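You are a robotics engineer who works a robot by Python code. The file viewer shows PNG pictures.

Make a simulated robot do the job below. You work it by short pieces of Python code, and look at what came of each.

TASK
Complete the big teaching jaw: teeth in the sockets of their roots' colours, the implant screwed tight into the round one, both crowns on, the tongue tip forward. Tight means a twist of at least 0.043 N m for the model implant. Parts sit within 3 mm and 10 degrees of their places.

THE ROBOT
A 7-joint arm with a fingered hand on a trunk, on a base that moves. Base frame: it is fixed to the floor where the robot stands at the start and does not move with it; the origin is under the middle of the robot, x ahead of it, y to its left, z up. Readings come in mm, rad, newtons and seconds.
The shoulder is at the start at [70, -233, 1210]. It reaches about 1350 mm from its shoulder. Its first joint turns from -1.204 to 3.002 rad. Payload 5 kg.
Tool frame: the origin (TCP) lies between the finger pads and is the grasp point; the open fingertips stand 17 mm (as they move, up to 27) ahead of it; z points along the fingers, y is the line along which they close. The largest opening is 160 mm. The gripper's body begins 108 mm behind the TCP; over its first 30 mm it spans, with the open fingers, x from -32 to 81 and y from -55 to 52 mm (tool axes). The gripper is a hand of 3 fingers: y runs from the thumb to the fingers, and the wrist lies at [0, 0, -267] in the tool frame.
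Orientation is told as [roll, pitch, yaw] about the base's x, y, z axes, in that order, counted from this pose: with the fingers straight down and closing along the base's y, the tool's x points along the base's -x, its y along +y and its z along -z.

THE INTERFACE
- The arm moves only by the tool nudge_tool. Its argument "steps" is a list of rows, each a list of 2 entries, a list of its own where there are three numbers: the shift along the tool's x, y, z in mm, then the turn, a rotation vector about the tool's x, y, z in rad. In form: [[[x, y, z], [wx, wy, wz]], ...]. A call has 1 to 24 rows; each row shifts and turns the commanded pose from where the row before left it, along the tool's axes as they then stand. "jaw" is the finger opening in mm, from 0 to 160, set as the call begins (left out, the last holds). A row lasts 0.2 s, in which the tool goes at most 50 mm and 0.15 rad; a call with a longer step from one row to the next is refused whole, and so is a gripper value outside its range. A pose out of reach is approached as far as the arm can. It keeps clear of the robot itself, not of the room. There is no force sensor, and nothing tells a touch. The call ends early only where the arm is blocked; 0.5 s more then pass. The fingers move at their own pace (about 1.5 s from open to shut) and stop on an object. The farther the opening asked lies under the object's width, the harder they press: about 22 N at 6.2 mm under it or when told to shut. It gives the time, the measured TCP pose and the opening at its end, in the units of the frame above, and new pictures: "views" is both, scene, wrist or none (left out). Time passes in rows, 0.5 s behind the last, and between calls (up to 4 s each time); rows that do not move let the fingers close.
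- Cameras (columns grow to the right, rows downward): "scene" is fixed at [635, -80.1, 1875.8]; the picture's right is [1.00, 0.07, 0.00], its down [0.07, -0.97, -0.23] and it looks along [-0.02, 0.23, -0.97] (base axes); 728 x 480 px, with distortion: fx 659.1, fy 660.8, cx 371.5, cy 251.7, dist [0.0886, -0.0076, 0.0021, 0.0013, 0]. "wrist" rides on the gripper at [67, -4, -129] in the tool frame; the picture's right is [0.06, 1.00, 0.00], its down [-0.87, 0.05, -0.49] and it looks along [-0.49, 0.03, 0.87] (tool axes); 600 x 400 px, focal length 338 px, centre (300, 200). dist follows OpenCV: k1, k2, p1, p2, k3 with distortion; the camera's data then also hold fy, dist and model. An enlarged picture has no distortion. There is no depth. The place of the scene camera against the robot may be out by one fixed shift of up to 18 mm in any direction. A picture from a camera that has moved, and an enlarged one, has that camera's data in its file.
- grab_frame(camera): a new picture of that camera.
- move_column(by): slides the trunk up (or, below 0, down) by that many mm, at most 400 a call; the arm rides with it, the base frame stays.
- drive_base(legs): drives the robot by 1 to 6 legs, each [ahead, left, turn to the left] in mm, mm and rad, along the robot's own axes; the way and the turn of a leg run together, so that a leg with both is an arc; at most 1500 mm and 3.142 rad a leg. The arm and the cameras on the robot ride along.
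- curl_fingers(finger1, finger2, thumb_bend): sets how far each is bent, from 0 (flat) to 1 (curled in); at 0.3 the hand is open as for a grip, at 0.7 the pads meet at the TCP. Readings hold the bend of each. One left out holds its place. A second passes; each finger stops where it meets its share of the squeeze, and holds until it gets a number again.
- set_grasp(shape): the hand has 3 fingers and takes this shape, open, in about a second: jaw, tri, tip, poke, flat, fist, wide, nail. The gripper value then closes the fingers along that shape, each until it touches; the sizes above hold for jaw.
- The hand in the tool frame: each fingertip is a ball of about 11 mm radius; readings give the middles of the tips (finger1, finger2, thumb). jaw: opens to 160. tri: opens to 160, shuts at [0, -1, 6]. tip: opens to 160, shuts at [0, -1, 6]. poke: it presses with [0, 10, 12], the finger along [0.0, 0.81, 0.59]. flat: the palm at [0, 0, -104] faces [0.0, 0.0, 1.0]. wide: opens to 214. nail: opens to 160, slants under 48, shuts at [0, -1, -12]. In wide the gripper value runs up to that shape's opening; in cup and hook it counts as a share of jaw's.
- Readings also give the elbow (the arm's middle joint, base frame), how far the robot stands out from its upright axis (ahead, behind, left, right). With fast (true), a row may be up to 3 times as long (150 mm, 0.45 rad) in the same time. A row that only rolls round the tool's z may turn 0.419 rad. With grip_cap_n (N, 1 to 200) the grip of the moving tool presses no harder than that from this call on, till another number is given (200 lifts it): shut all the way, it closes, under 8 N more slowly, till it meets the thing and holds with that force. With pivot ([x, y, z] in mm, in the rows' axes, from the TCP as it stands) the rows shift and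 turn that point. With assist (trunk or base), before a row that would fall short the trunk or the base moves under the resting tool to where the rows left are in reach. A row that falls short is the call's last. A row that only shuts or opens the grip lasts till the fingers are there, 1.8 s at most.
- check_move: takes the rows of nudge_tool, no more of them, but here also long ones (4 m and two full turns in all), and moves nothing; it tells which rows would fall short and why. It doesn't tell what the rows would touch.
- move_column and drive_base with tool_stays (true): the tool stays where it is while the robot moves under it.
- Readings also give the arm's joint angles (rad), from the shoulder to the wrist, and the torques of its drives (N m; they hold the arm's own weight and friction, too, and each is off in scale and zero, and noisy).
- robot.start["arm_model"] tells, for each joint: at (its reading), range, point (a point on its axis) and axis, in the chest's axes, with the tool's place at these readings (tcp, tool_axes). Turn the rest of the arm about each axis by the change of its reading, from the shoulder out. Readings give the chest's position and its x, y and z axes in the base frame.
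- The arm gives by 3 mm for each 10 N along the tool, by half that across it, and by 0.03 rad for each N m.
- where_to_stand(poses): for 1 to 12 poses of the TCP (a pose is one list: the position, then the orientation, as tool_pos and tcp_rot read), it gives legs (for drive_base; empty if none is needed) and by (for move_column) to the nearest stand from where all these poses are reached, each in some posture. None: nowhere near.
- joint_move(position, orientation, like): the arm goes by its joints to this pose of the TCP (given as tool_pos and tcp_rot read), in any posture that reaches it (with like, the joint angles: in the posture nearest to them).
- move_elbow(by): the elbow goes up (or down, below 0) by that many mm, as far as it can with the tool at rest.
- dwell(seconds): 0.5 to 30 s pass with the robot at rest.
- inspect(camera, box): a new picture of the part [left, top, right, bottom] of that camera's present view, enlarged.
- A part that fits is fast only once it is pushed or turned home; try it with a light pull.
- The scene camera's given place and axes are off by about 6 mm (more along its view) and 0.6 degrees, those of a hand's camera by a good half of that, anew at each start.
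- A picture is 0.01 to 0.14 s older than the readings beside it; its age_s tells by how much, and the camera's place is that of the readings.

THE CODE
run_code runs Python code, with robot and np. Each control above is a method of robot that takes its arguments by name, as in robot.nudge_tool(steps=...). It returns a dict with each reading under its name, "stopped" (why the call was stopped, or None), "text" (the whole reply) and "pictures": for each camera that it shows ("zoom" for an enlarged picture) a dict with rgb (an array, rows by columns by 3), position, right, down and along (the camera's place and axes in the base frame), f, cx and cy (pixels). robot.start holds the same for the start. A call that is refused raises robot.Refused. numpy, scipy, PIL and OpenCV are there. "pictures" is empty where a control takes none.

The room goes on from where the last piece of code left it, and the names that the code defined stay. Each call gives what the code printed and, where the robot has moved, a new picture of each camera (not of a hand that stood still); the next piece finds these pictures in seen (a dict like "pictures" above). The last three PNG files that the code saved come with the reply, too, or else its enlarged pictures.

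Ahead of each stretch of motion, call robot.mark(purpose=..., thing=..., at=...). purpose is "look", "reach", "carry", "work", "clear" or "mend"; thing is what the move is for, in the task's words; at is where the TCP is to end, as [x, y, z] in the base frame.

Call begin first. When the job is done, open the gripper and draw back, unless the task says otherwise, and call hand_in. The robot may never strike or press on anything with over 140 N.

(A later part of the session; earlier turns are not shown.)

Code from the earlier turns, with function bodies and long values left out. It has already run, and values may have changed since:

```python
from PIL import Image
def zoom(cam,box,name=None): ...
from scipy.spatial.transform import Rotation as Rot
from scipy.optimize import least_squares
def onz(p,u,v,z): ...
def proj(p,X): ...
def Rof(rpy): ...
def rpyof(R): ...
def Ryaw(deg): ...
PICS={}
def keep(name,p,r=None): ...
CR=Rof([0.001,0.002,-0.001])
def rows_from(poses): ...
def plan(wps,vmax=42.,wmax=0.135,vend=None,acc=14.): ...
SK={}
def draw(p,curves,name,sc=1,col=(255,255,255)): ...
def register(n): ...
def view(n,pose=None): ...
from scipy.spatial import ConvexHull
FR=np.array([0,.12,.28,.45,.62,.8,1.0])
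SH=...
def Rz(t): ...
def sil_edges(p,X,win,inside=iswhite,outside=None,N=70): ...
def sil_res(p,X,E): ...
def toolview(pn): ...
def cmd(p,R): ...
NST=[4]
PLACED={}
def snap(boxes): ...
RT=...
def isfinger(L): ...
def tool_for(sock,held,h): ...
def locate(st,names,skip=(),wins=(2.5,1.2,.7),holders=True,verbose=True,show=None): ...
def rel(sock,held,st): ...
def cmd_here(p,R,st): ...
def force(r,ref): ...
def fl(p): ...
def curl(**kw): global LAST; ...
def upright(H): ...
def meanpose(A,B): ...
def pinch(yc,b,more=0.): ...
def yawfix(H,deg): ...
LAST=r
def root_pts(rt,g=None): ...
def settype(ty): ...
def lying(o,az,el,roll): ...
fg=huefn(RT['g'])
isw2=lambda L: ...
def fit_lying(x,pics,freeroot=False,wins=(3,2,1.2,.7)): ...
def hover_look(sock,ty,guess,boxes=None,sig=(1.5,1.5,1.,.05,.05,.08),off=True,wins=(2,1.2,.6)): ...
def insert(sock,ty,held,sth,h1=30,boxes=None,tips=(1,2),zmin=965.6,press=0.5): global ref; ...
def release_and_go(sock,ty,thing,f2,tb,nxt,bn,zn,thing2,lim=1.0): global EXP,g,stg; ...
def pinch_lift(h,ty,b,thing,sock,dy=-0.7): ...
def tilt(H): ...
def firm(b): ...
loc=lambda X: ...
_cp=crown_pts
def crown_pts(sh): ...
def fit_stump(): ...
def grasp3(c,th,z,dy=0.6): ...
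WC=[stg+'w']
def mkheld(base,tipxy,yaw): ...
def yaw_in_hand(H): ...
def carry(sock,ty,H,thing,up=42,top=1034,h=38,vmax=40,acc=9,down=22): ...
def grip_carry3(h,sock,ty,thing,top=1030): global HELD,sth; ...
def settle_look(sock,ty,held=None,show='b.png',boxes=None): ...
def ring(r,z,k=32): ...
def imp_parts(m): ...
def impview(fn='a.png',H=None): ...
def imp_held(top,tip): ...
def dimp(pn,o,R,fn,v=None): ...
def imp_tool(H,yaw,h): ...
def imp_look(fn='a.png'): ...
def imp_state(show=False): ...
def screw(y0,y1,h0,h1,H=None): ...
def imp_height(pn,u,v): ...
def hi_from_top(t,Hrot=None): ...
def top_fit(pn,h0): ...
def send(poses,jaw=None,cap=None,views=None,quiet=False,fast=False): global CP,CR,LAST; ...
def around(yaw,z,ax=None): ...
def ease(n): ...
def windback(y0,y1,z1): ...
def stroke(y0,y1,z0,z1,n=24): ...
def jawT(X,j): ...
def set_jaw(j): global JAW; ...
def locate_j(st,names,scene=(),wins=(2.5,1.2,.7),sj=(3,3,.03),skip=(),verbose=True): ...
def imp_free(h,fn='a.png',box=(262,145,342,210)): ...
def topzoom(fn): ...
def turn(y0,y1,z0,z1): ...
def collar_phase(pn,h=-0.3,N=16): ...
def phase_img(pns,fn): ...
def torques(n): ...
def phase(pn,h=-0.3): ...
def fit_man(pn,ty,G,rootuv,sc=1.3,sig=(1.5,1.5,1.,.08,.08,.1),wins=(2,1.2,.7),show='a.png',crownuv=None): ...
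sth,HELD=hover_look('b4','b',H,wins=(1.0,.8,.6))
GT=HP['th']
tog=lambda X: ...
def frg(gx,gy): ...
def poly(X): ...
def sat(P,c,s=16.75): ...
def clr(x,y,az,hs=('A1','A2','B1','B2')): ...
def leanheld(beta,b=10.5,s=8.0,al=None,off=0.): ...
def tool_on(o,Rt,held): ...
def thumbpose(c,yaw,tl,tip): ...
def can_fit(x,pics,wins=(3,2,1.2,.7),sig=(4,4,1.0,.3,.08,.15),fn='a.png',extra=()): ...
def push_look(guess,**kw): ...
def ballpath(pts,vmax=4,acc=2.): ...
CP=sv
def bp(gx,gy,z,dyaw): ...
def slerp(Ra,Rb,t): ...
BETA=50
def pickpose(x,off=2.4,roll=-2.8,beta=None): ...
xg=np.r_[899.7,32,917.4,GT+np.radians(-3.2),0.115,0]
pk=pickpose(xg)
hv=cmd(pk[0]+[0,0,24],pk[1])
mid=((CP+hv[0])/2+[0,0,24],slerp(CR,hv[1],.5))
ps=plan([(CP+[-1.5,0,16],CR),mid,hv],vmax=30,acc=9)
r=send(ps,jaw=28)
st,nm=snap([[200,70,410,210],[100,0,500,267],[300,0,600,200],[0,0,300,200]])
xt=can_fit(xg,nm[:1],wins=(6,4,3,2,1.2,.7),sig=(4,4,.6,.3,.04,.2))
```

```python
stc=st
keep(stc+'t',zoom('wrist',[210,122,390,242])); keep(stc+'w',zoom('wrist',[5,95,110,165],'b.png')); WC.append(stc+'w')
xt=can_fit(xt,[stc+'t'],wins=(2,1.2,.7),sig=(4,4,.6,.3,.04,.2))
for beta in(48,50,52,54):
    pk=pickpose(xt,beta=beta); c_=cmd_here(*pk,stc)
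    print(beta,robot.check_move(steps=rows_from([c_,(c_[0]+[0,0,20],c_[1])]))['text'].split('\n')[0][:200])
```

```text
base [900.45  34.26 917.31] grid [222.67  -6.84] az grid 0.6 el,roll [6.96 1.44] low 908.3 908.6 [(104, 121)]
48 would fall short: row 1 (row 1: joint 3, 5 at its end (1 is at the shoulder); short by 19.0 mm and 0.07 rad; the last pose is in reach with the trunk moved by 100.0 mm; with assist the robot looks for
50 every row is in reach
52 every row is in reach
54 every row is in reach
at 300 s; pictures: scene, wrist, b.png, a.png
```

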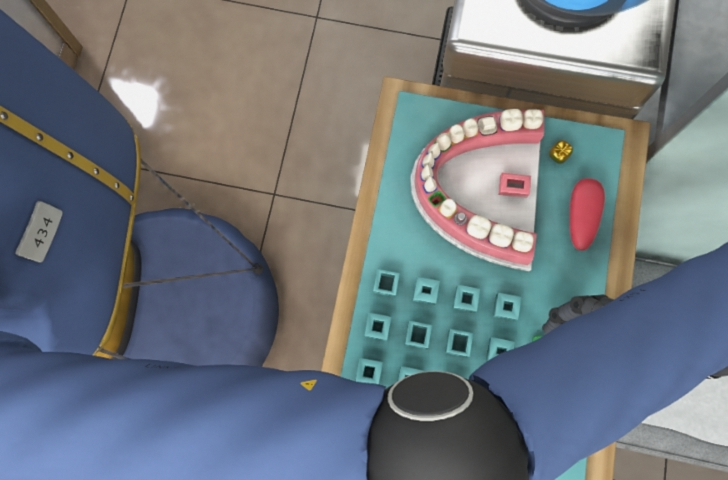

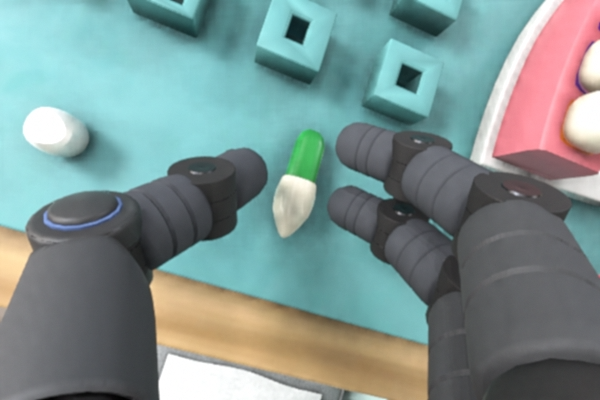

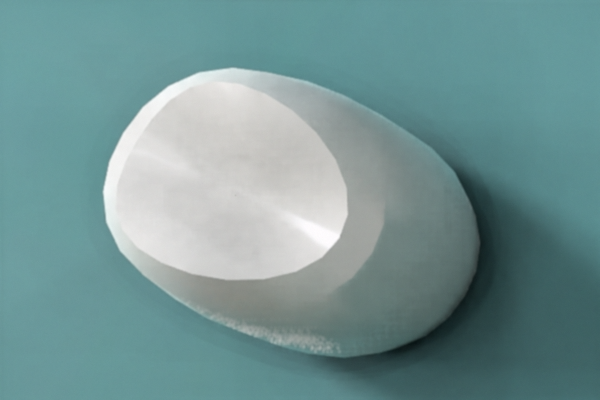

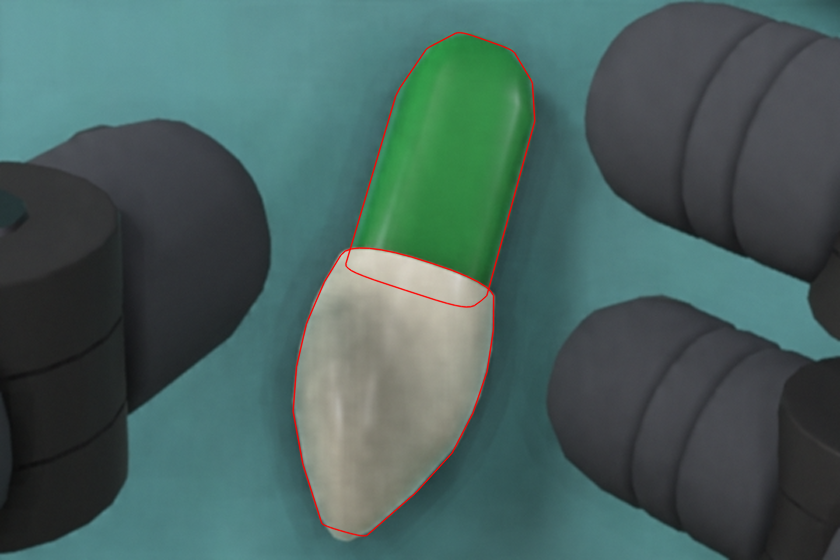

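```python
BETA=51; pk=pickpose(xt)
robot.mark(purpose='mend',thing='fallen green-rooted tooth',at=fl(pk[0]))
ref=LAST
r=send(plan([cmd_here(*pk,stc)],vmax=8,acc=3.5)); print(force(r,ref),r['fingertips'],r['joint angles'])
st,nm=snap([[210,100,390,220],[100,0,500,267],[300,0,600,200],[0,0,300,200]])
p,R=locate(st,nm[1:],wins=(3.5,2,1.2,.7)); xt=can_fit(xt,nm[:1],wins=(3,2,1.2,.7),sig=(1,1,.3,.1,.02,.1))
o,Rt=lying(xt[:3],*xt[3:6]); print('tips in tooth frame (down, across, along)',[(Rt.T@(p+R@np.array(t)-o)).round(1) for t in LAST['fingertips']],[(p+R@np.array(t))[2].round(1) for t in LAST['fingertips']])
H0=(R.T@(o-p),R.T@Rt); print(H0[0],H0[0]+8*H0[1][:,2])
```

```text
t 301.6 n 6 cmd [904.88  31.8  927.44] err [ 0.32 -1.3   4.56] rot err [-0.16 -0.05 -0.35] w 26.5 stop None
[-1.49 -0.9   5.98] [[14.8, 24.5, 7.1], [-15.3, 24.1, 6.5], [-0.7, -25.1, 5.3]] [1.981, 0.079, -2.515, 1.143, -1.426, 1.189, 0.396]
W140 rims [] hold 67 teeth 0 med 0.23 vs reading [0.74 1.   0.43] [ 0.05 -0.02  0.02] 
   TCP [904.84  30.88 932.44] [10.45 30.47 17.41] true-cmd [-0.03 -0.92  5.01] [ 0.01 -0.19 -0.54]
base [900.42  33.97 916.87] grid [222.67  -7.13] az grid 0.3 el,roll [6.63 3.24] low 907.9 908.2 [(43, 120)]
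tips in tooth frame (down, across, along) [array([-22. ,  16.1, -16. ]), array([-4. , 25.4,  6.2]), array([ -7. , -25.6,  11.3])] [np.float64(937.8), np.float64(922.9), np.float64(923.7)]
[-5.05  1.45 15.61] [-10.83  -0.96  10.63]
at 302 s; pictures: scene, wrist, a.png
```

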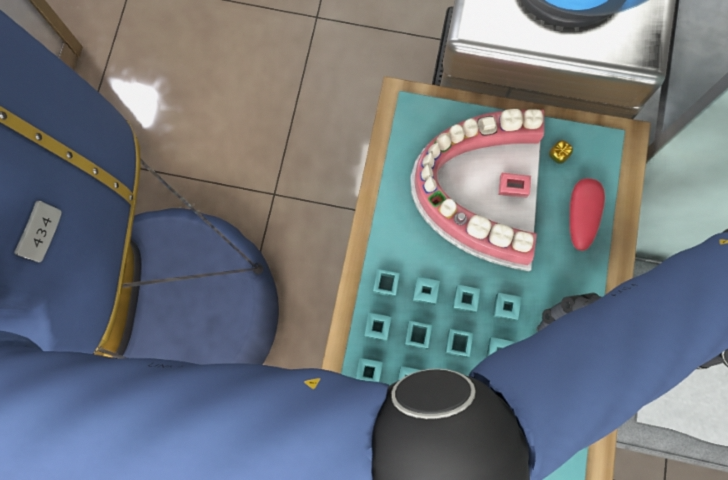

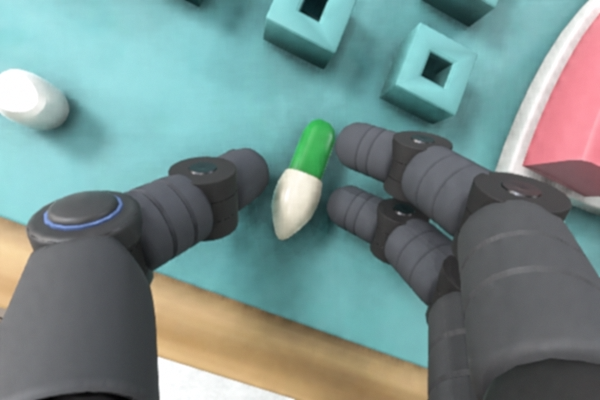

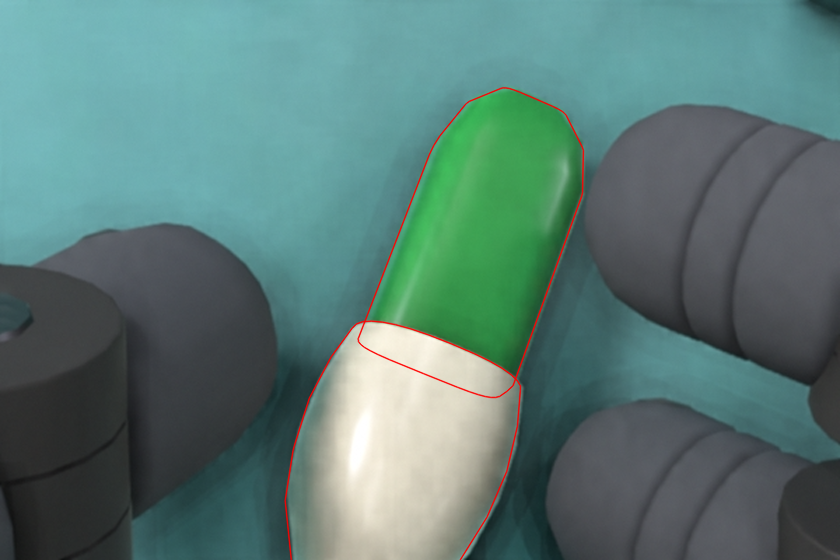

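```python
r=send([(CP+[0,0,1.2],CR)],quiet=True)
r=curl(finger1=0.46)
r=pinch(-0.3,10.5,more=8); firm(10.5); print(force(r,ref))
def heldside(G,sig=(2,2,2,.3,.1,.2),fn='a.png',box=[210,100,390,220],wins=(3,2,1.2,.7),names=None):
    """pose of the held canine in the tool frame, from a side view"""
    if names is None: st,names=snap([box])
    o0,R0_=G; piv=o0+8*R0_[:,2]; x=np.zeros(6); Cp,Qp=crown_pts(SH['g']),root_pts(RT['g'])
    def mk(x): Rn=R0_@Rot.from_rotvec(x[3:]).as_matrix(); return piv+x[:3]-8*Rn[:,2],Rn
    for win in wins:
        o,R=mk(x); ob=[]
        for pn in names:
            p=toolview(pn); Ec,mp=sil_edges(p,Cp@R.T+o,win,inside=isw2,outside=lambda S:~isw2(S)&(np.hypot(S[...,1],S[...,2])>11),N=140); Er,mr=sil_edges(p,Qp@R.T+o,win,inside=fg,outside=lambda S:~fg(S)&~isw2(S)&~isfinger(S),N=160); ob.append((p,Ec,Er,mp))
        def res(y):
            o,R=mk(y); r=[]
            for p,Ec,Er,mp in ob:
                if len(Ec): r.append(sil_res(p,Cp@R.T+o,Ec)*mp/.2)
                if len(Er): r.append(sil_res(p,Qp@R.T+o,Er)*mp/.2)
            r=np.concatenate(r); return np.r_[np.sign(r)*np.sqrt(2*np.log1p(r*r)),y/sig]
        x=least_squares(res,x,x_scale=[1,1,1,.03,.03,.03],max_nfev=30).x
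    o,R=mk(x); print('base',o,'tip',o-29.5*R[:,2],'moved',x[:3],np.degrees(x[3:]),[(len(b[1]),len(b[2])) for b in ob])
    print('  tips in tooth frame',[(R.T@(np.array(t)-o)).round(1) for t in LAST['fingertips'][1:]])
    p=toolview(names[0]); cv=[]
    for X in(Cp@R.T+o,Qp@R.T+o): v=ConvexHull(proj(p,X)).vertices; cv.append(X[np.r_[v,v[0]]])
    draw(p,cv,fn,1.4,col=(255,0,0)); return o,R
H1=heldside(H0,sig=(1.5,1.5,1.5,.1,.05,.15),box=[200,112,400,245])
```

```text
t 304.1 bend [0.47, 0.63, 0.63] tips [[14.8, 56.9, 8.1], [-15.3, 24.1, 6.5], [-0.3, -25.9, 5.6]] w 69.5 None
t 305.0 bend [0.46, 0.67, 0.68] tips [[15.7, 57.9, 7.0], [-15.1, 15.9, 6.2], [-0.1, -17.7, 6.3]] w 62.0 None
tip distance 36.8 over width 15.8
[-0.32  1.12  3.56]
base [-6.52  0.91 15.39] tip [14.04 11.5  33.71] moved [-1.26 -1.01 -0.2 ] [ 3.6  -0.2  -3.34] [(30, 78)]
  tips in tooth frame [array([-5. , 17.8,  6.3]), array([ -7.3, -18.8,   7.9])]
at 305 s; pictures: scene, wrist, a.png
```

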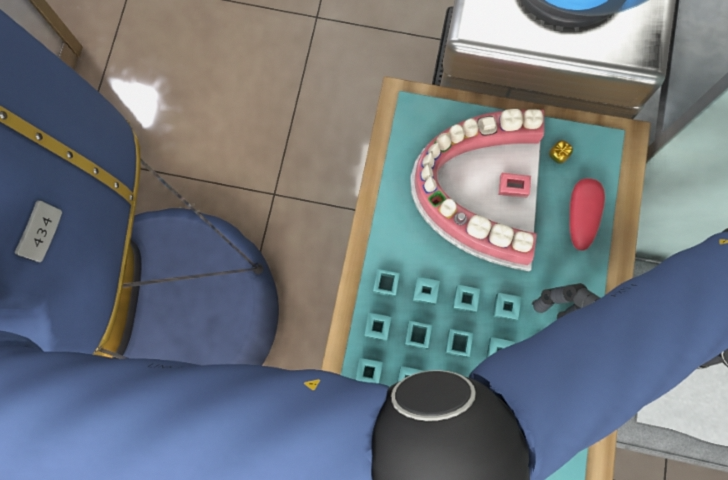

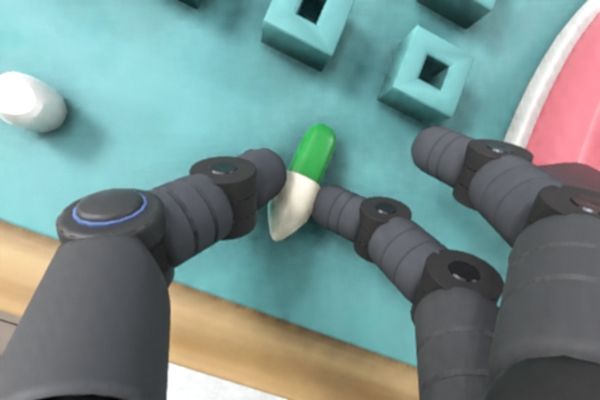

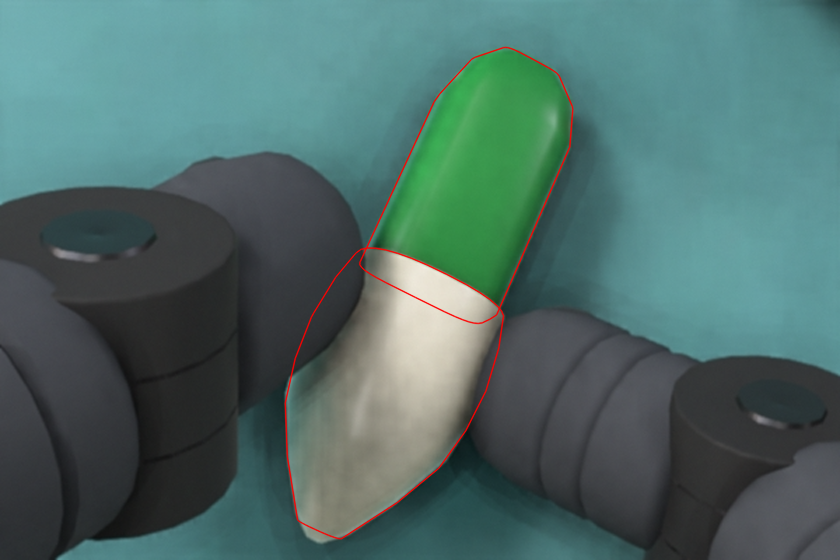

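```python
robot.mark(purpose='mend',thing='fallen green-rooted tooth',at=fl(tool_for('g-',H1,6)[0]))
r=send(plan([(CP+[-2,0,16],CR)],vmax=8,acc=4)); print(r['bend'],r['fingertips']); firm(10.5)
H2=heldside(H1,sig=(1.5,1.5,1.5,.1,.1,.15),box=[200,112,400,245])
```

```text
t 306.1 n 4 cmd [902.88  31.8  944.64] err [-0.18 -0.7   2.06] rot err [ 0.04 -0.04 -0.41] w 62.4 stop None
[0.46, 0.68, 0.68] [[15.7, 57.9, 7.0], [-14.7, 15.6, 7.1], [-0.1, -17.7, 6.3]]
tip distance 36.4 over width 15.4
base [-6.82  0.19 15.75] tip [13.35 11.05 34.34] moved [-0.2  -0.79  0.29] [ 0.71 -0.75  3.05] [(66, 119)]
  tips in tooth frame [array([-4. , 18.2,  5.2]), array([ -8.7, -17.7,   7.9])]
at 306 s; pictures: scene, wrist, a.png
```

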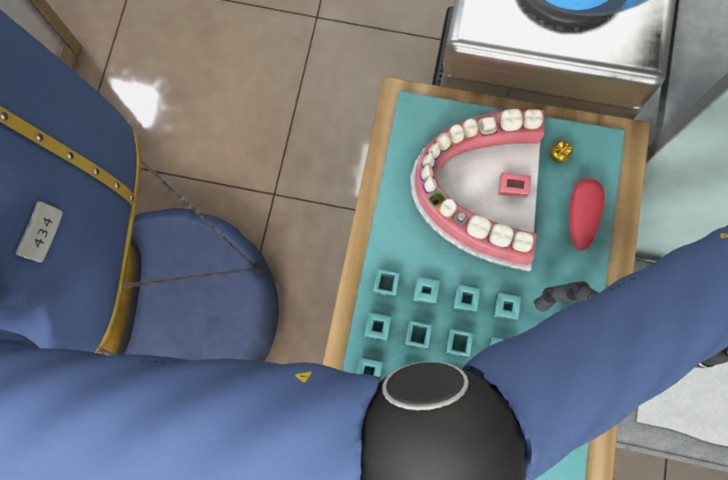

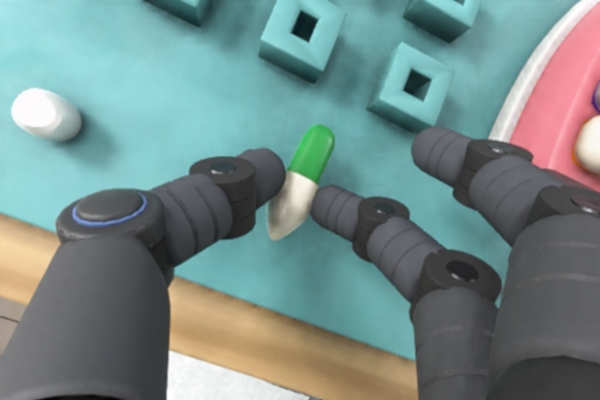

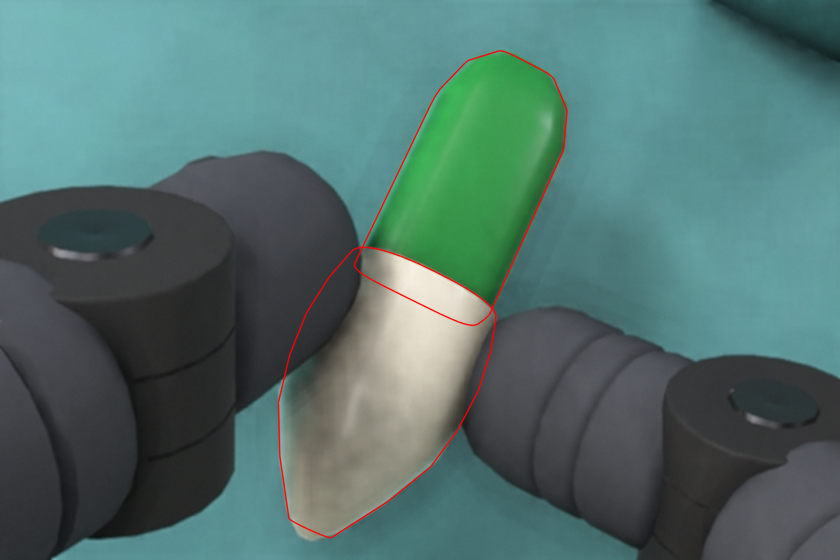

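```python
n0='W%da'%(NST[0]-1)
r=robot.dwell(seconds=3); LAST=r; print(r['fingertips']); firm(10.5)
H3=heldside(H2,sig=(1.5,1.5,1.5,.1,.1,.15),box=[200,112,400,245]); n1='W%da'%(NST[0]-1)
a=PICS[n0]['rgb'].astype(float); b=PICS[n1]['rgb'].astype(float)
Image.fromarray(np.clip(128+3*(a/a.mean()-b/b.mean())*a.mean(),0,255).astype('uint8')).save('b.png')
```

```text
[[15.7, 57.9, 7.0], [-14.7, 15.6, 7.1], [-0.1, -17.7, 6.3]]
tip distance 36.4 over width 15.4
base [-6.92  0.21 15.99] tip [13.31 11.06 34.52] moved [-0.11  0.02  0.25] [-0.04  0.14 -0.76] [(62, 119)]
  tips in tooth frame [array([-4.5, 18.1,  5.3]), array([ -8.8, -17.9,   8. ])]
at 309 s; pictures: scene, wrist, a.png, b.png
```

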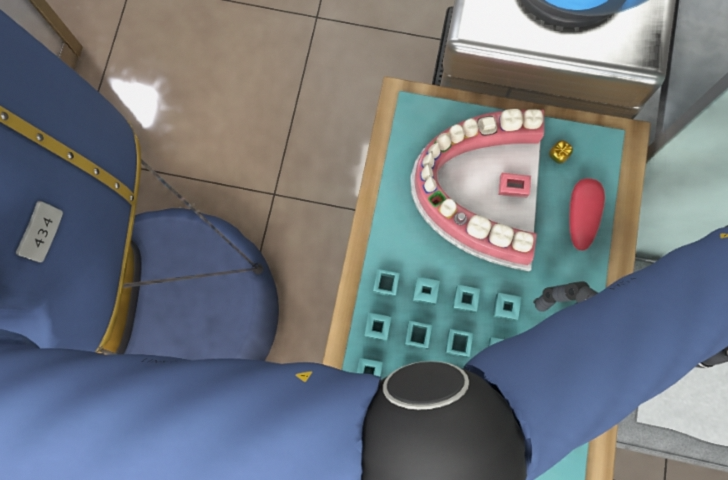

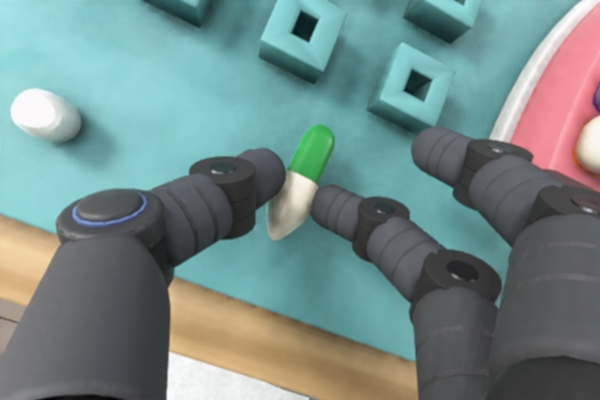

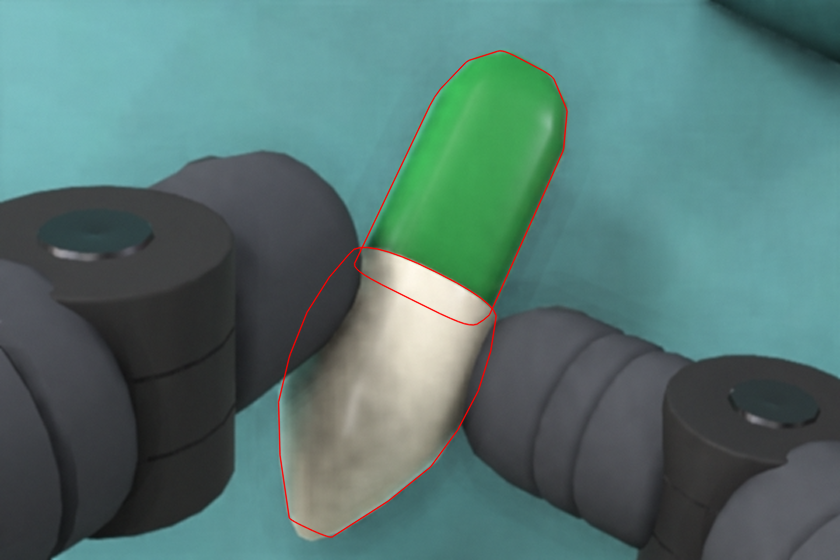

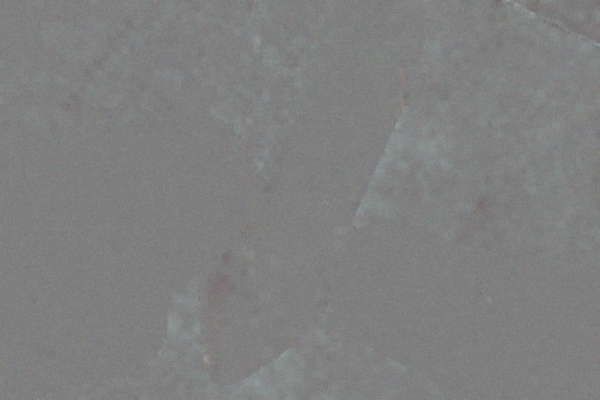

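```python
HC=meanpose(H2,H3)
from scipy.spatial import cKDTree
def dense(ty):
    sh=dict(SH[ty]); fr=np.linspace(0,1,15); f0=sh.get('fr',FR); s2=dict(sh,a=np.interp(fr,f0,sh['a']),b=np.interp(fr,f0,sh['b']),fr=fr); return _cp(s2)
def capsule(a,b,n=10): return np.array(a)+np.linspace(0,1,n)[:,None]*(np.array(b)-np.array(a))
def clear_at(sock,held,h,tips,ns,dyaw=0):
    p,R=tool_for(sock,held,h); out={}
    if dyaw: Q_=Rz(np.radians(dyaw)); c=SK[sock]['c']; p=c+Q_@(p-c); R=Q_@R
    for nm_,t,r_,sg in(('f2',tips[1],11,1),('th',tips[2],12.3,-1)):
        t=np.array(t); L=capsule(t,t+[0,sg*14,-20.5])@R.T+p
        for n in ns:
            v=PLACED[n]; out[nm_,n]=round(cKDTree(dense(v[0])@v[2].T+v[1]).query(L)[0].min()-r_,1)
        out[nm_,'z']=round(L[0,2],1)
    f1=p+R@np.array(tips[0]); cam=[(p+R@np.array(c_)).round(0) for c_ in([81,10,-108],[81,-18,-108])]
    return out,f1.round(0),cam
for h in(22,19,16,13,10,7): print(h,*clear_at('g-',HC,h,LAST['fingertips'],['y-','b4']))
print(clear_at('g-',HC,13,LAST['fingertips'],['y-','b4'],dyaw=5)[0],clear_at('g-',HC,13,LAST['fingertips'],['y-','b4'],dyaw=-5)[0])
hv=cmd(*tool_for('g-',HC,40)); print(hv[0],np.degrees(rpyof(hv[1])),np.degrees(rpyof(CR)))
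E0,E1=rpyof(CR),rpyof(hv[1])
wps=[(CP+[-6,2,30],Rof(E0+(E1-E0)*[.12,.12,.03])),(np.array([850,75,1030.]),Rof(E0+(E1-E0)*[.45,.45,.35])),(np.array([775,175,1045.]),Rof(E0+(E1-E0)*[.8,.8,.75])),(hv[0]+[0,0,22],hv[1]),hv]
ps=plan(wps,vmax=40,acc=9,wmax=0.14); print(len(ps)); print(robot.check_move(steps=rows_from(ps[:24]))['text'][:400])
```

```text
22 {('f2', 'y-'): np.float64(7.8), ('f2', 'b4'): np.float64(13.8), ('f2', 'z'): np.float64(980.1), ('th', 'y-'): np.float64(1.8), ('th', 'b4'): np.float64(14.9), ('th', 'z'): np.float64(982.8)} [707. 178. 944.] [array([827., 120., 989.]), array([844., 140., 999.])]
19 {('f2', 'y-'): np.float64(6.8), ('f2', 'b4'): np.float64(13.3), ('f2', 'z'): np.float64(977.1), ('th', 'y-'): np.float64(-0.1), ('th', 'b4'): np.float64(14.1), ('th', 'z'): np.float64(979.8)} [707. 178. 941.] [array([827., 120., 986.]), array([844., 140., 996.])]
16 {('f2', 'y-'): np.float64(5.9), ('f2', 'b4'): np.float64(13.0), ('f2', 'z'): np.float64(974.1), ('th', 'y-'): np.float64(-1.5), ('th', 'b4'): np.float64(13.4), ('th', 'z'): np.float64(976.8)} [707. 178. 938.] [array([827., 120., 983.]), array([844., 140., 993.])]
13 {('f2', 'y-'): np.float64(5.2), ('f2', 'b4'): np.float64(12.8), ('f2', 'z'): np.float64(971.1), ('th', 'y-'): np.float64(-2.2), ('th', 'b4'): np.float64(12.8), ('th', 'z'): np.float64(973.8)} [707. 178. 935.] [array([827., 120., 980.]), array([844., 140., 990.])]
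10 {('f2', 'y-'): np.float64(5.0), ('f2', 'b4'): np.float64(12.6), ('f2', 'z'): np.float64(968.1), ('th', 'y-'): np.float64(-2.9), ('th', 'b4'): np.float64(12.3), ('th', 'z'): np.float64(970.8)} [707. 178. 932.] [array([827., 120., 977.]), array([844., 140., 987.])]
7 {('f2', 'y-'): np.float64(4.8), ('f2', 'b4'): np.float64(12.4), ('f2', 'z'): np.float64(965.1), ('th', 'y-'): np.float64(-3.2), ('th', 'b4'): np.float64(11.9), ('th', 'z'): np.float64(967.8)} [707. 178. 929.] [array([827., 120., 974.]), array([844., 140., 984.])]
{('f2', 'y-'): np.float64(3.8), ('f2', 'b4'): np.float64(13.7), ('f2', 'z'): np.float64(971.1), ('th', 'y-'): np.float64(-0.7), ('th', 'b4'): np.float64(11.8), ('th', 'z'): np.float64(973.8)} {('f2', 'y-'): np.float64(6.5), ('f2', 'b4'): np.float64(11.8), ('f2', 'z'): np.float64(971.1), ('th', 'y-'): np.float64(-3.8), ('th', 'b4'): np.float64(13.7), ('th', 'z'): np.float64(973.8)}
[732.08 217.78 995.88] [-30.48 -43.26 162.66] [10.51 30.65 17.98]
26
every row is in reach
fingertips at the last pose, as now bent (base frame): [[706.0, 177.0, 984.0], [710.0, 215.0, 1020.0], [741.0, 235.0, 1022.0]]
at 309 s; pictures: scene, wrist
```

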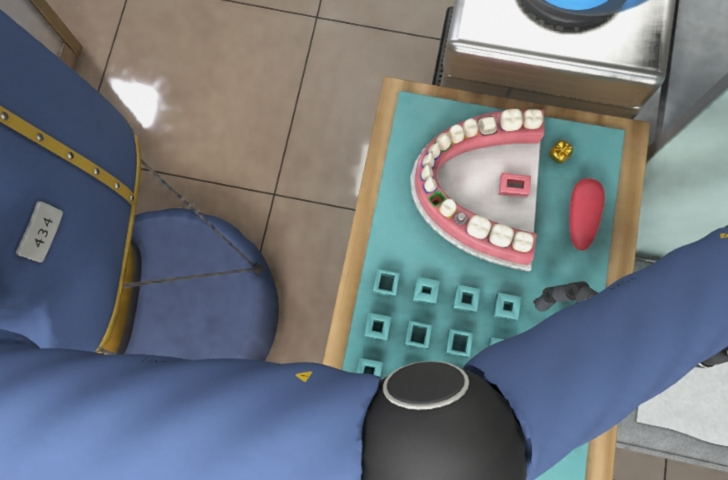

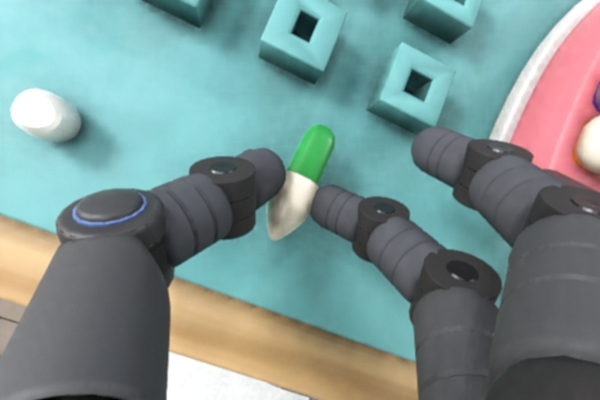

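```python
wps=[(CP+[-6,2,32],Rof(E0+(E1-E0)*[.13,.13,.05])),(np.array([850,70,1030.]),Rof(E0+(E1-E0)*[.45,.45,.37])),(np.array([770,165,1045.]),Rof(E0+(E1-E0)*[.8,.8,.77])),(hv[0]+[0,0,18],Rof(E0+(E1-E0)*.985)),hv]
ps=plan(wps,vmax=44,acc=12,wmax=0.147); print(len(ps))
for p_,R_ in ps[::2]: print(p_.round(0),'f1',(p_+R_@LAST['fingertips'][0]).round(0),'root',(p_+R_@(HC[0]-29.5*HC[1][:,2])).round(0),'cam',(p_+R_@[81,10,-108]).round(0))
t_=robot.check_move(steps=rows_from(ps))['text']; print(t_[:200])
assert t_.startswith('every')
robot.mark(purpose='carry',thing='green-rooted tooth',at=fl(tool_for('g-',HC,14)[0]))
r=send(ps); print(r['bend'],r['fingertips'],r['joint angles']); firm(10.5)
sth,nm=snap([[200,112,400,245],[150,0,450,200],[170,150,470,350],[0,0,300,200],[300,0,600,200]])
p,R=locate(sth,nm[1:],wins=(3.5,2,1.2,.7),show='b.png')
H4=heldside(HC,sig=(1,1,1,.05,.05,.1),names=nm[:1],wins=(1.5,1,.7)); rel('g-',H4,sth)
```

```text
24
[902.  32. 949.] f1 [872.  83. 959.] root [871.  39. 927.] cam [ 889.   18. 1083.]
[898.  33. 973.] f1 [861.  81. 978.] root [869.  37. 947.] cam [ 868.   19. 1104.]
[887.  40. 997.] f1 [839.  76. 995.] root [863.  37. 967.] cam [ 839.   14. 1121.]
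[ 873.   50. 1015.] f1 [ 817.   74. 1007.] root [854.  43. 982.] cam [ 817.    7. 1131.]
[ 857.   64. 1027.] f1 [ 799.   73. 1014.] root [845.  55. 991.] cam [ 803.   -0. 1133.]
[ 839.   80. 1034.] f1 [ 782.   77. 1015.] root [833.  72. 996.] cam [ 795.   -6. 1128.]
[ 819.  103. 1039.] f1 [ 765.   88. 1015.] root [ 817.   99. 1001.] cam [ 792.   -2. 1120.]
[ 797.  130. 1043.] f1 [ 750.  106. 1015.] root [ 797.  130. 1004.] cam [ 795.   12. 1109.]
[ 776.  157. 1045.] f1 [ 735.  126. 1013.] root [ 776.  161. 1007.] cam [ 802.   34. 1096.]
[ 756.  184. 1042.] f1 [ 721.  149. 1008.] root [ 752.  193. 1005.] cam [ 811.   66. 1077.]
[ 736.  212. 1028.] f1 [707. 173. 992.] root [728. 223. 992.] cam [ 817.  106. 1047.]
[ 732.  218. 1004.] f1 [706. 177. 967.] root [721. 230. 969.] cam [ 826.  121. 1013.]
every row is in reach
fingertips at the last pose, as now bent (base frame): [[705.0, 177.0, 962.0], [710.0, 215.0, 998.0], [741.0, 234.0, 1001.0]]
Traceback (most recent call last):
  File "code168", line 7, in <module>
    r=send(ps); print(r['bend'],r['fingertips'],r['joint angles']); firm(10.5)
  File "code100", line 10, in send
    r=robot.nudge_tool(steps=rows_from(poses),**kw)
Refused: row 5 steps farther than a row can; nothing moved
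at 309 s; pictures: scene, wrist
```

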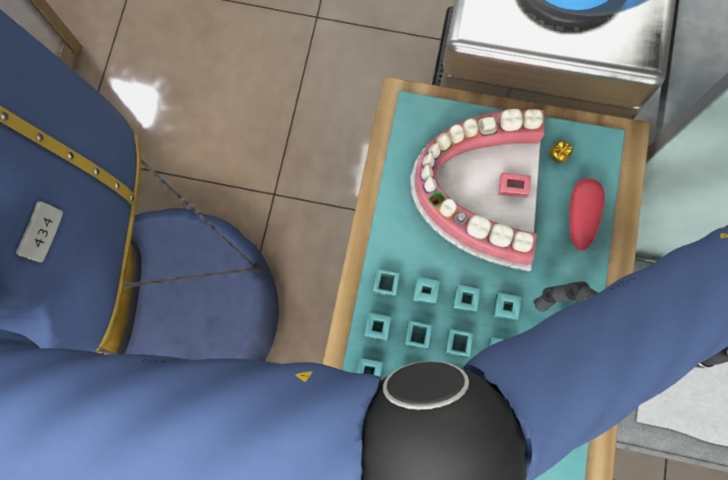

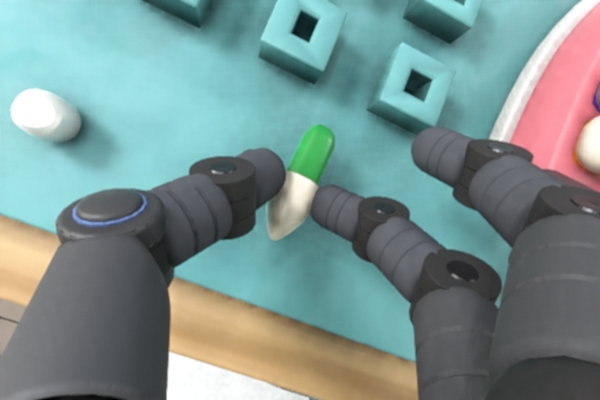

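```python
print(max(np.linalg.norm(x[1]) for x in rows_from(ps)))
robot.mark(purpose='carry',thing='green-rooted tooth',at=fl(tool_for('g-',HC,14)[0]))
r=send(ps,fast=True); print(r['bend'],r['fingertips'],r['joint angles']); firm(10.5)
sth,nm=snap([[200,112,400,245],[150,0,450,200],[170,150,470,350],[0,0,300,200],[300,0,600,200]])
p,R=locate(sth,nm[1:],wins=(3.5,2,1.2,.7),show='b.png')
H4=heldside(HC,sig=(1,1,1,.05,.05,.1),names=nm[:1],wins=(1.5,1,.7)); rel('g-',H4,sth)
```

```text
0.15303982416524742
t 315.0 n 24 cmd [732.08 217.78 995.88] err [ 0.82 -0.28  3.02] rot err [-0.02  0.06 -0.48] w 59.6 stop None
[0.46, 0.71, 0.69] [[15.7, 57.9, 7.0], [-15.5, 8.8, 5.6], [-0.1, -15.5, 4.9]] [1.963, 0.593, -2.093, 1.894, -0.393, 0.791, -0.941]
tip distance 28.8 over width 7.8
W144 rims [('rnd', 8)] hold 0 teeth 8 med 0.28 vs reading [ 1.54  0.14 -0.92] [ 0.02 -0.03 -0.03] 
   TCP [734.46 216.86 998.72] [-30.52 -43.44 162.21] true-cmd [ 2.37 -0.91  2.84] [ 0.08  0.16 -0.48]
base [-7.36  0.41 15.48] tip [13.33  9.82 34.28] moved [-0.62  0.61 -0.46] [-3.   -0.21  0.02] [(3, 0)]
  tips in tooth frame [array([-3.8, 11.5,  9.3]), array([-10.1, -16.4,   6.7])]
  vs socket (along, across, up): base [-1.28  0.3  41.09] tip [-1.03 -1.24 11.6 ] rot [-3.   -0.48  0.25]
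at 315 s; pictures: scene, wrist, b.png, a.png
```

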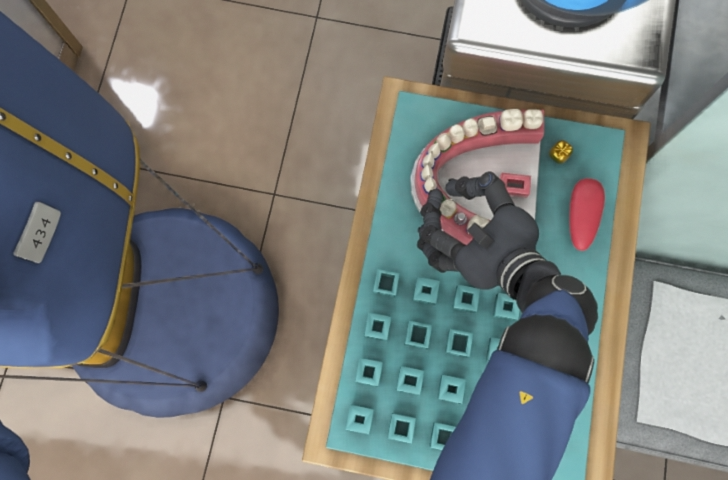

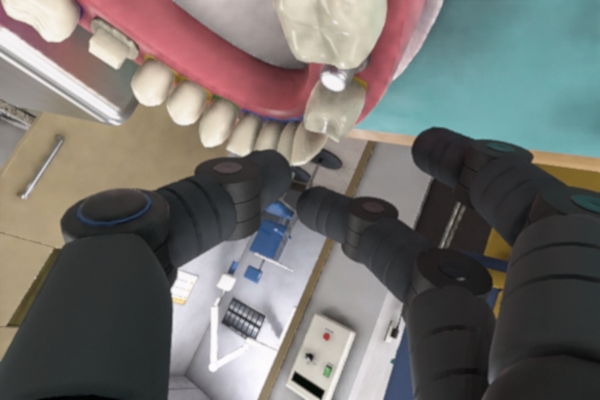

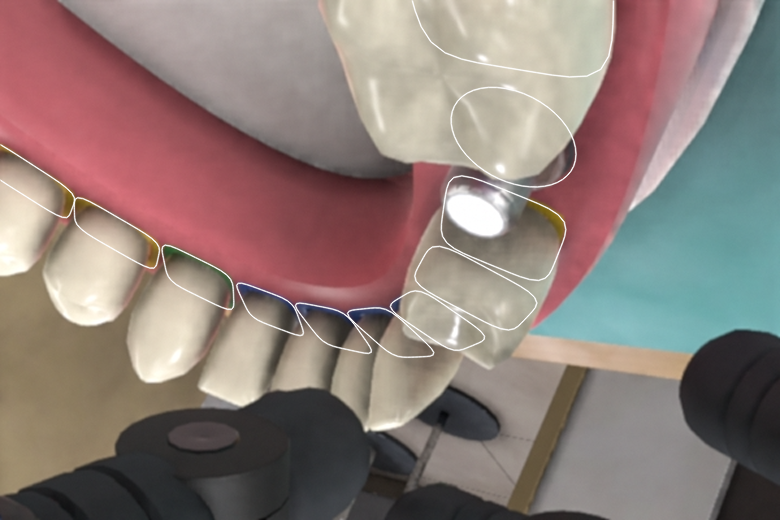

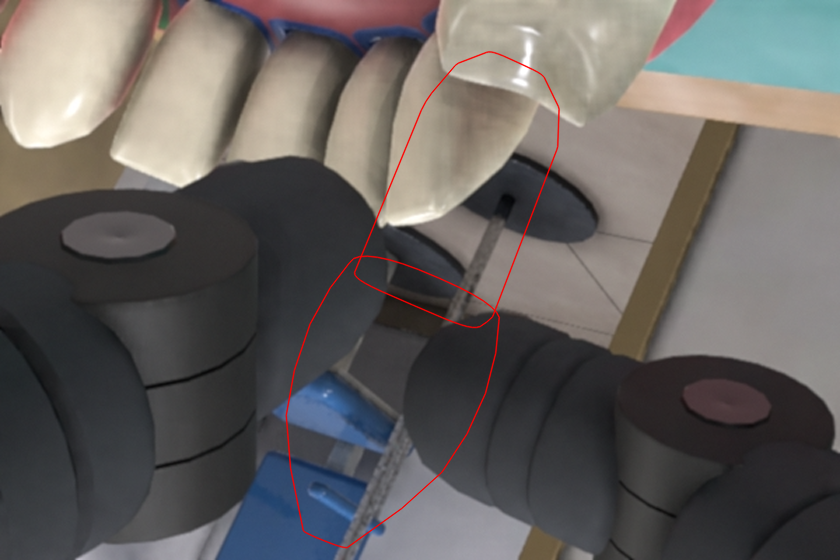

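```python
z1=zoom('scene',[380,160,640,340],'a.png'); z2=zoom('scene',[300,260,640,480],'b.png'); z3=zoom('scene',[0,0,728,480],'c.png')
```

```text
at 315 s; pictures: a.png, b.png, c.png
```

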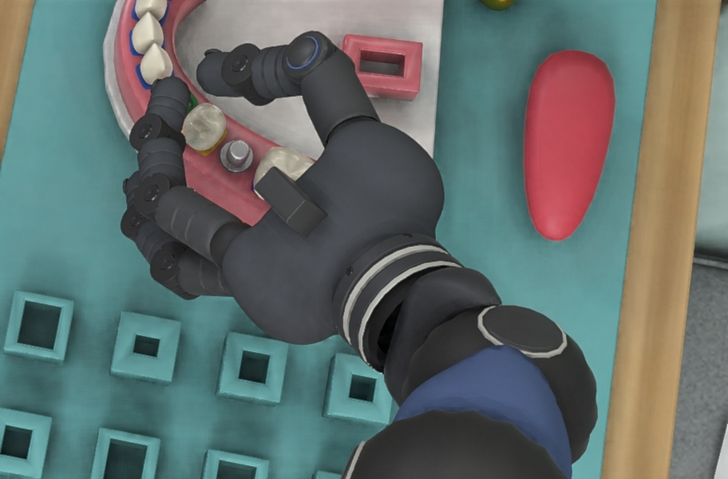

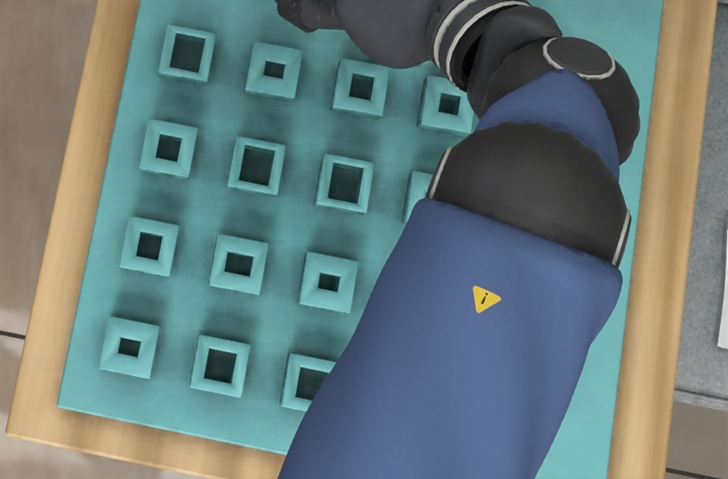

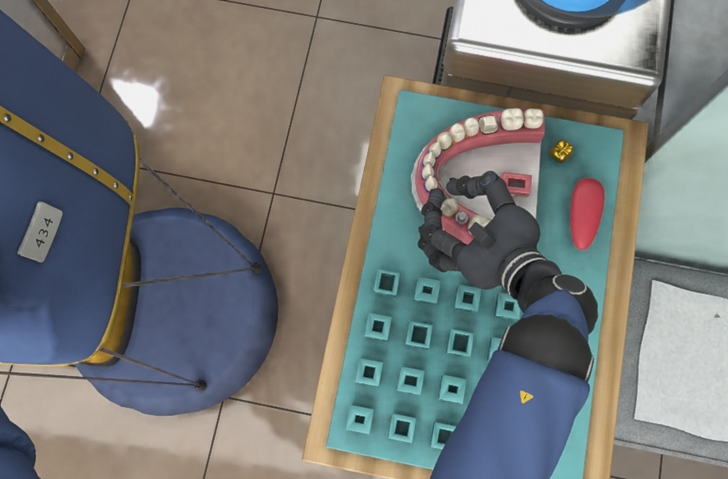

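```python
tg=(np.array([735.,150,1060]),Ryaw(120)); E0=rpyof(CR); E1=rpyof(tg[1])
robot.mark(purpose='look',thing='fallen green-rooted tooth',at=fl(tg[0]))
ps=plan([(CP+[0,-4,34],Rof(E0+(E1-E0)*.25)),tg],vmax=40,acc=12,wmax=0.135); print(len(ps))
r=send(ps); print(r['joint angles'])
keep('So',zoom('scene',[380,160,680,480],'a.png')); register('So')
```

```text
12
t 317.9 n 12 cmd [ 735.  150. 1060.] err [-0.1  0.   0.7] rot err [ 0.23 -0.06 -0.31] w 59.6 stop None
[2.398, 0.288, -2.168, 2.018, -0.941, 0.574, -0.415]
at 318 s; pictures: scene, wrist, a.png
```

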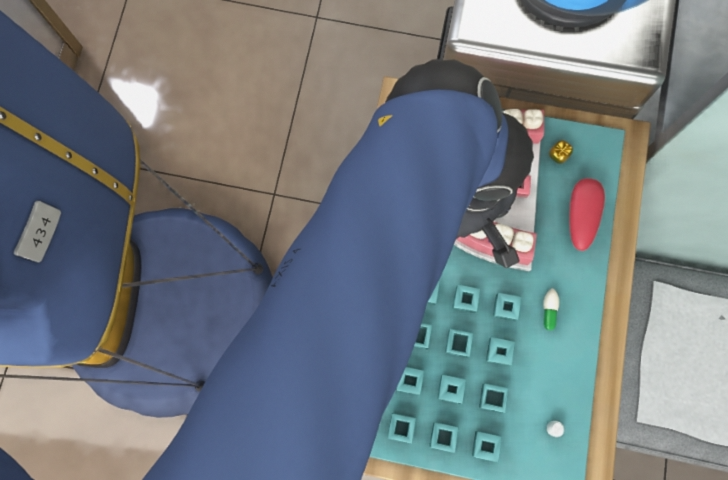

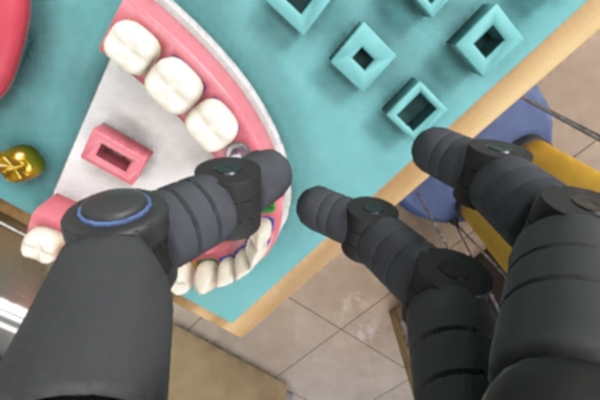

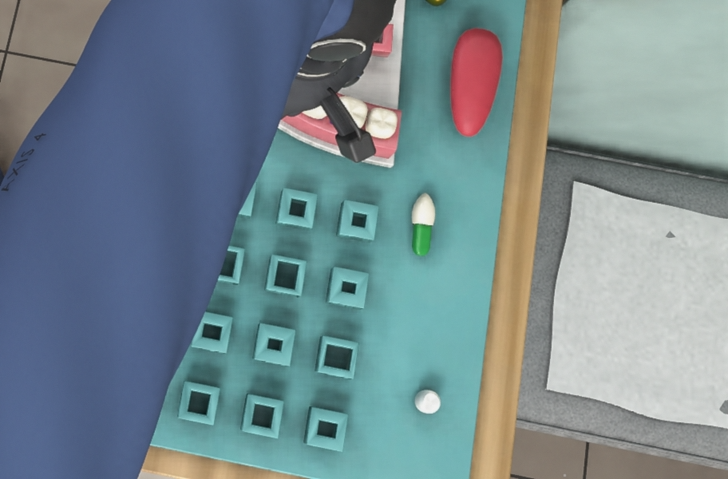

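```python
keep('Sp',zoom('scene',[495,272,607,346])); register('Sp')
p=view('Sp'); print(onz(view('So'),423,224,917.5))
b_=onz(view('So'),423,224,917.5)
xs=can_fit(np.r_[b_[:2],917.4,np.radians(90),0.122,0],['Sp'],wins=(4,2,1.2,.7),sig=(4,4,.3,.3,.02,.2))
for beta in(30,35,40):
    pk=pickpose(xs,off=3.6,roll=-2.8,beta=beta); Hh=leanheld(beta,off=3.6); ins=tool_for('g-',Hh,10)
    print(beta,np.degrees(rpyof(pk[1])),np.degrees(rpyof(ins[1])),robot.check_move(steps=rows_from([(pk[0]+[0,0,30],pk[1]),pk,(pk[0]+[0,0,20],pk[1]),(pk[0]+[0,-10,45],ins[1]),(pk[0]+[-60,40,100],ins[1]),(ins[0]+[0,0,60],ins[1]),ins]))['text'].split('\n')[0][:200])
    print([(pk[0]+pk[1]@t).round(0) for t in ([-35,-57,-104],[-35,57,-104],[-45,0,-140],[0,-59,-53],[0,0,-267],[15,58,7])])
```

```text
[897.75  84.01 917.5 ]
base [897.32  83.55 917.65] grid [213.34  41.66] az grid 95.4 el,roll [9.98 4.97] low 908.9 907.7 [(118, 127)]
30 [ 20.99  46.56 117.85] [-12.37 -27.55 155.72] would fall short: row 1, 2, 3 (row 1: joint 3, 5 at its end (1 is at the shoulder); short by 16.0 mm and 0.07 rad; another posture of the arm reaches the last pose; with assist the robot looks for a p
[array([942., 203., 959.]), array([834., 180., 987.]), array([885., 225., 989.]), array([955., 143., 952.]), array([ 899.,  295., 1103.]), array([849.,  64., 953.])]
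35 [ 17.59  42.2  115.71] [-14.9  -32.04 156.98] every row is in reach
[array([941., 200., 969.]), array([834., 174., 995.]), array([ 884.,  219., 1001.]), array([955., 141., 956.]), array([ 898.,  279., 1121.]), array([849.,  62., 950.])]
40 [ 14.62  37.76 114.04] [-17.69 -36.48 158.54] every row is in reach
[array([941., 196., 979.]), array([ 833.,  167., 1001.]), array([ 883.,  212., 1011.]), array([955., 138., 961.]), array([ 896.,  261., 1136.]), array([849.,  59., 947.])]
at 318 s; pictures: scene, wrist, a.png
```

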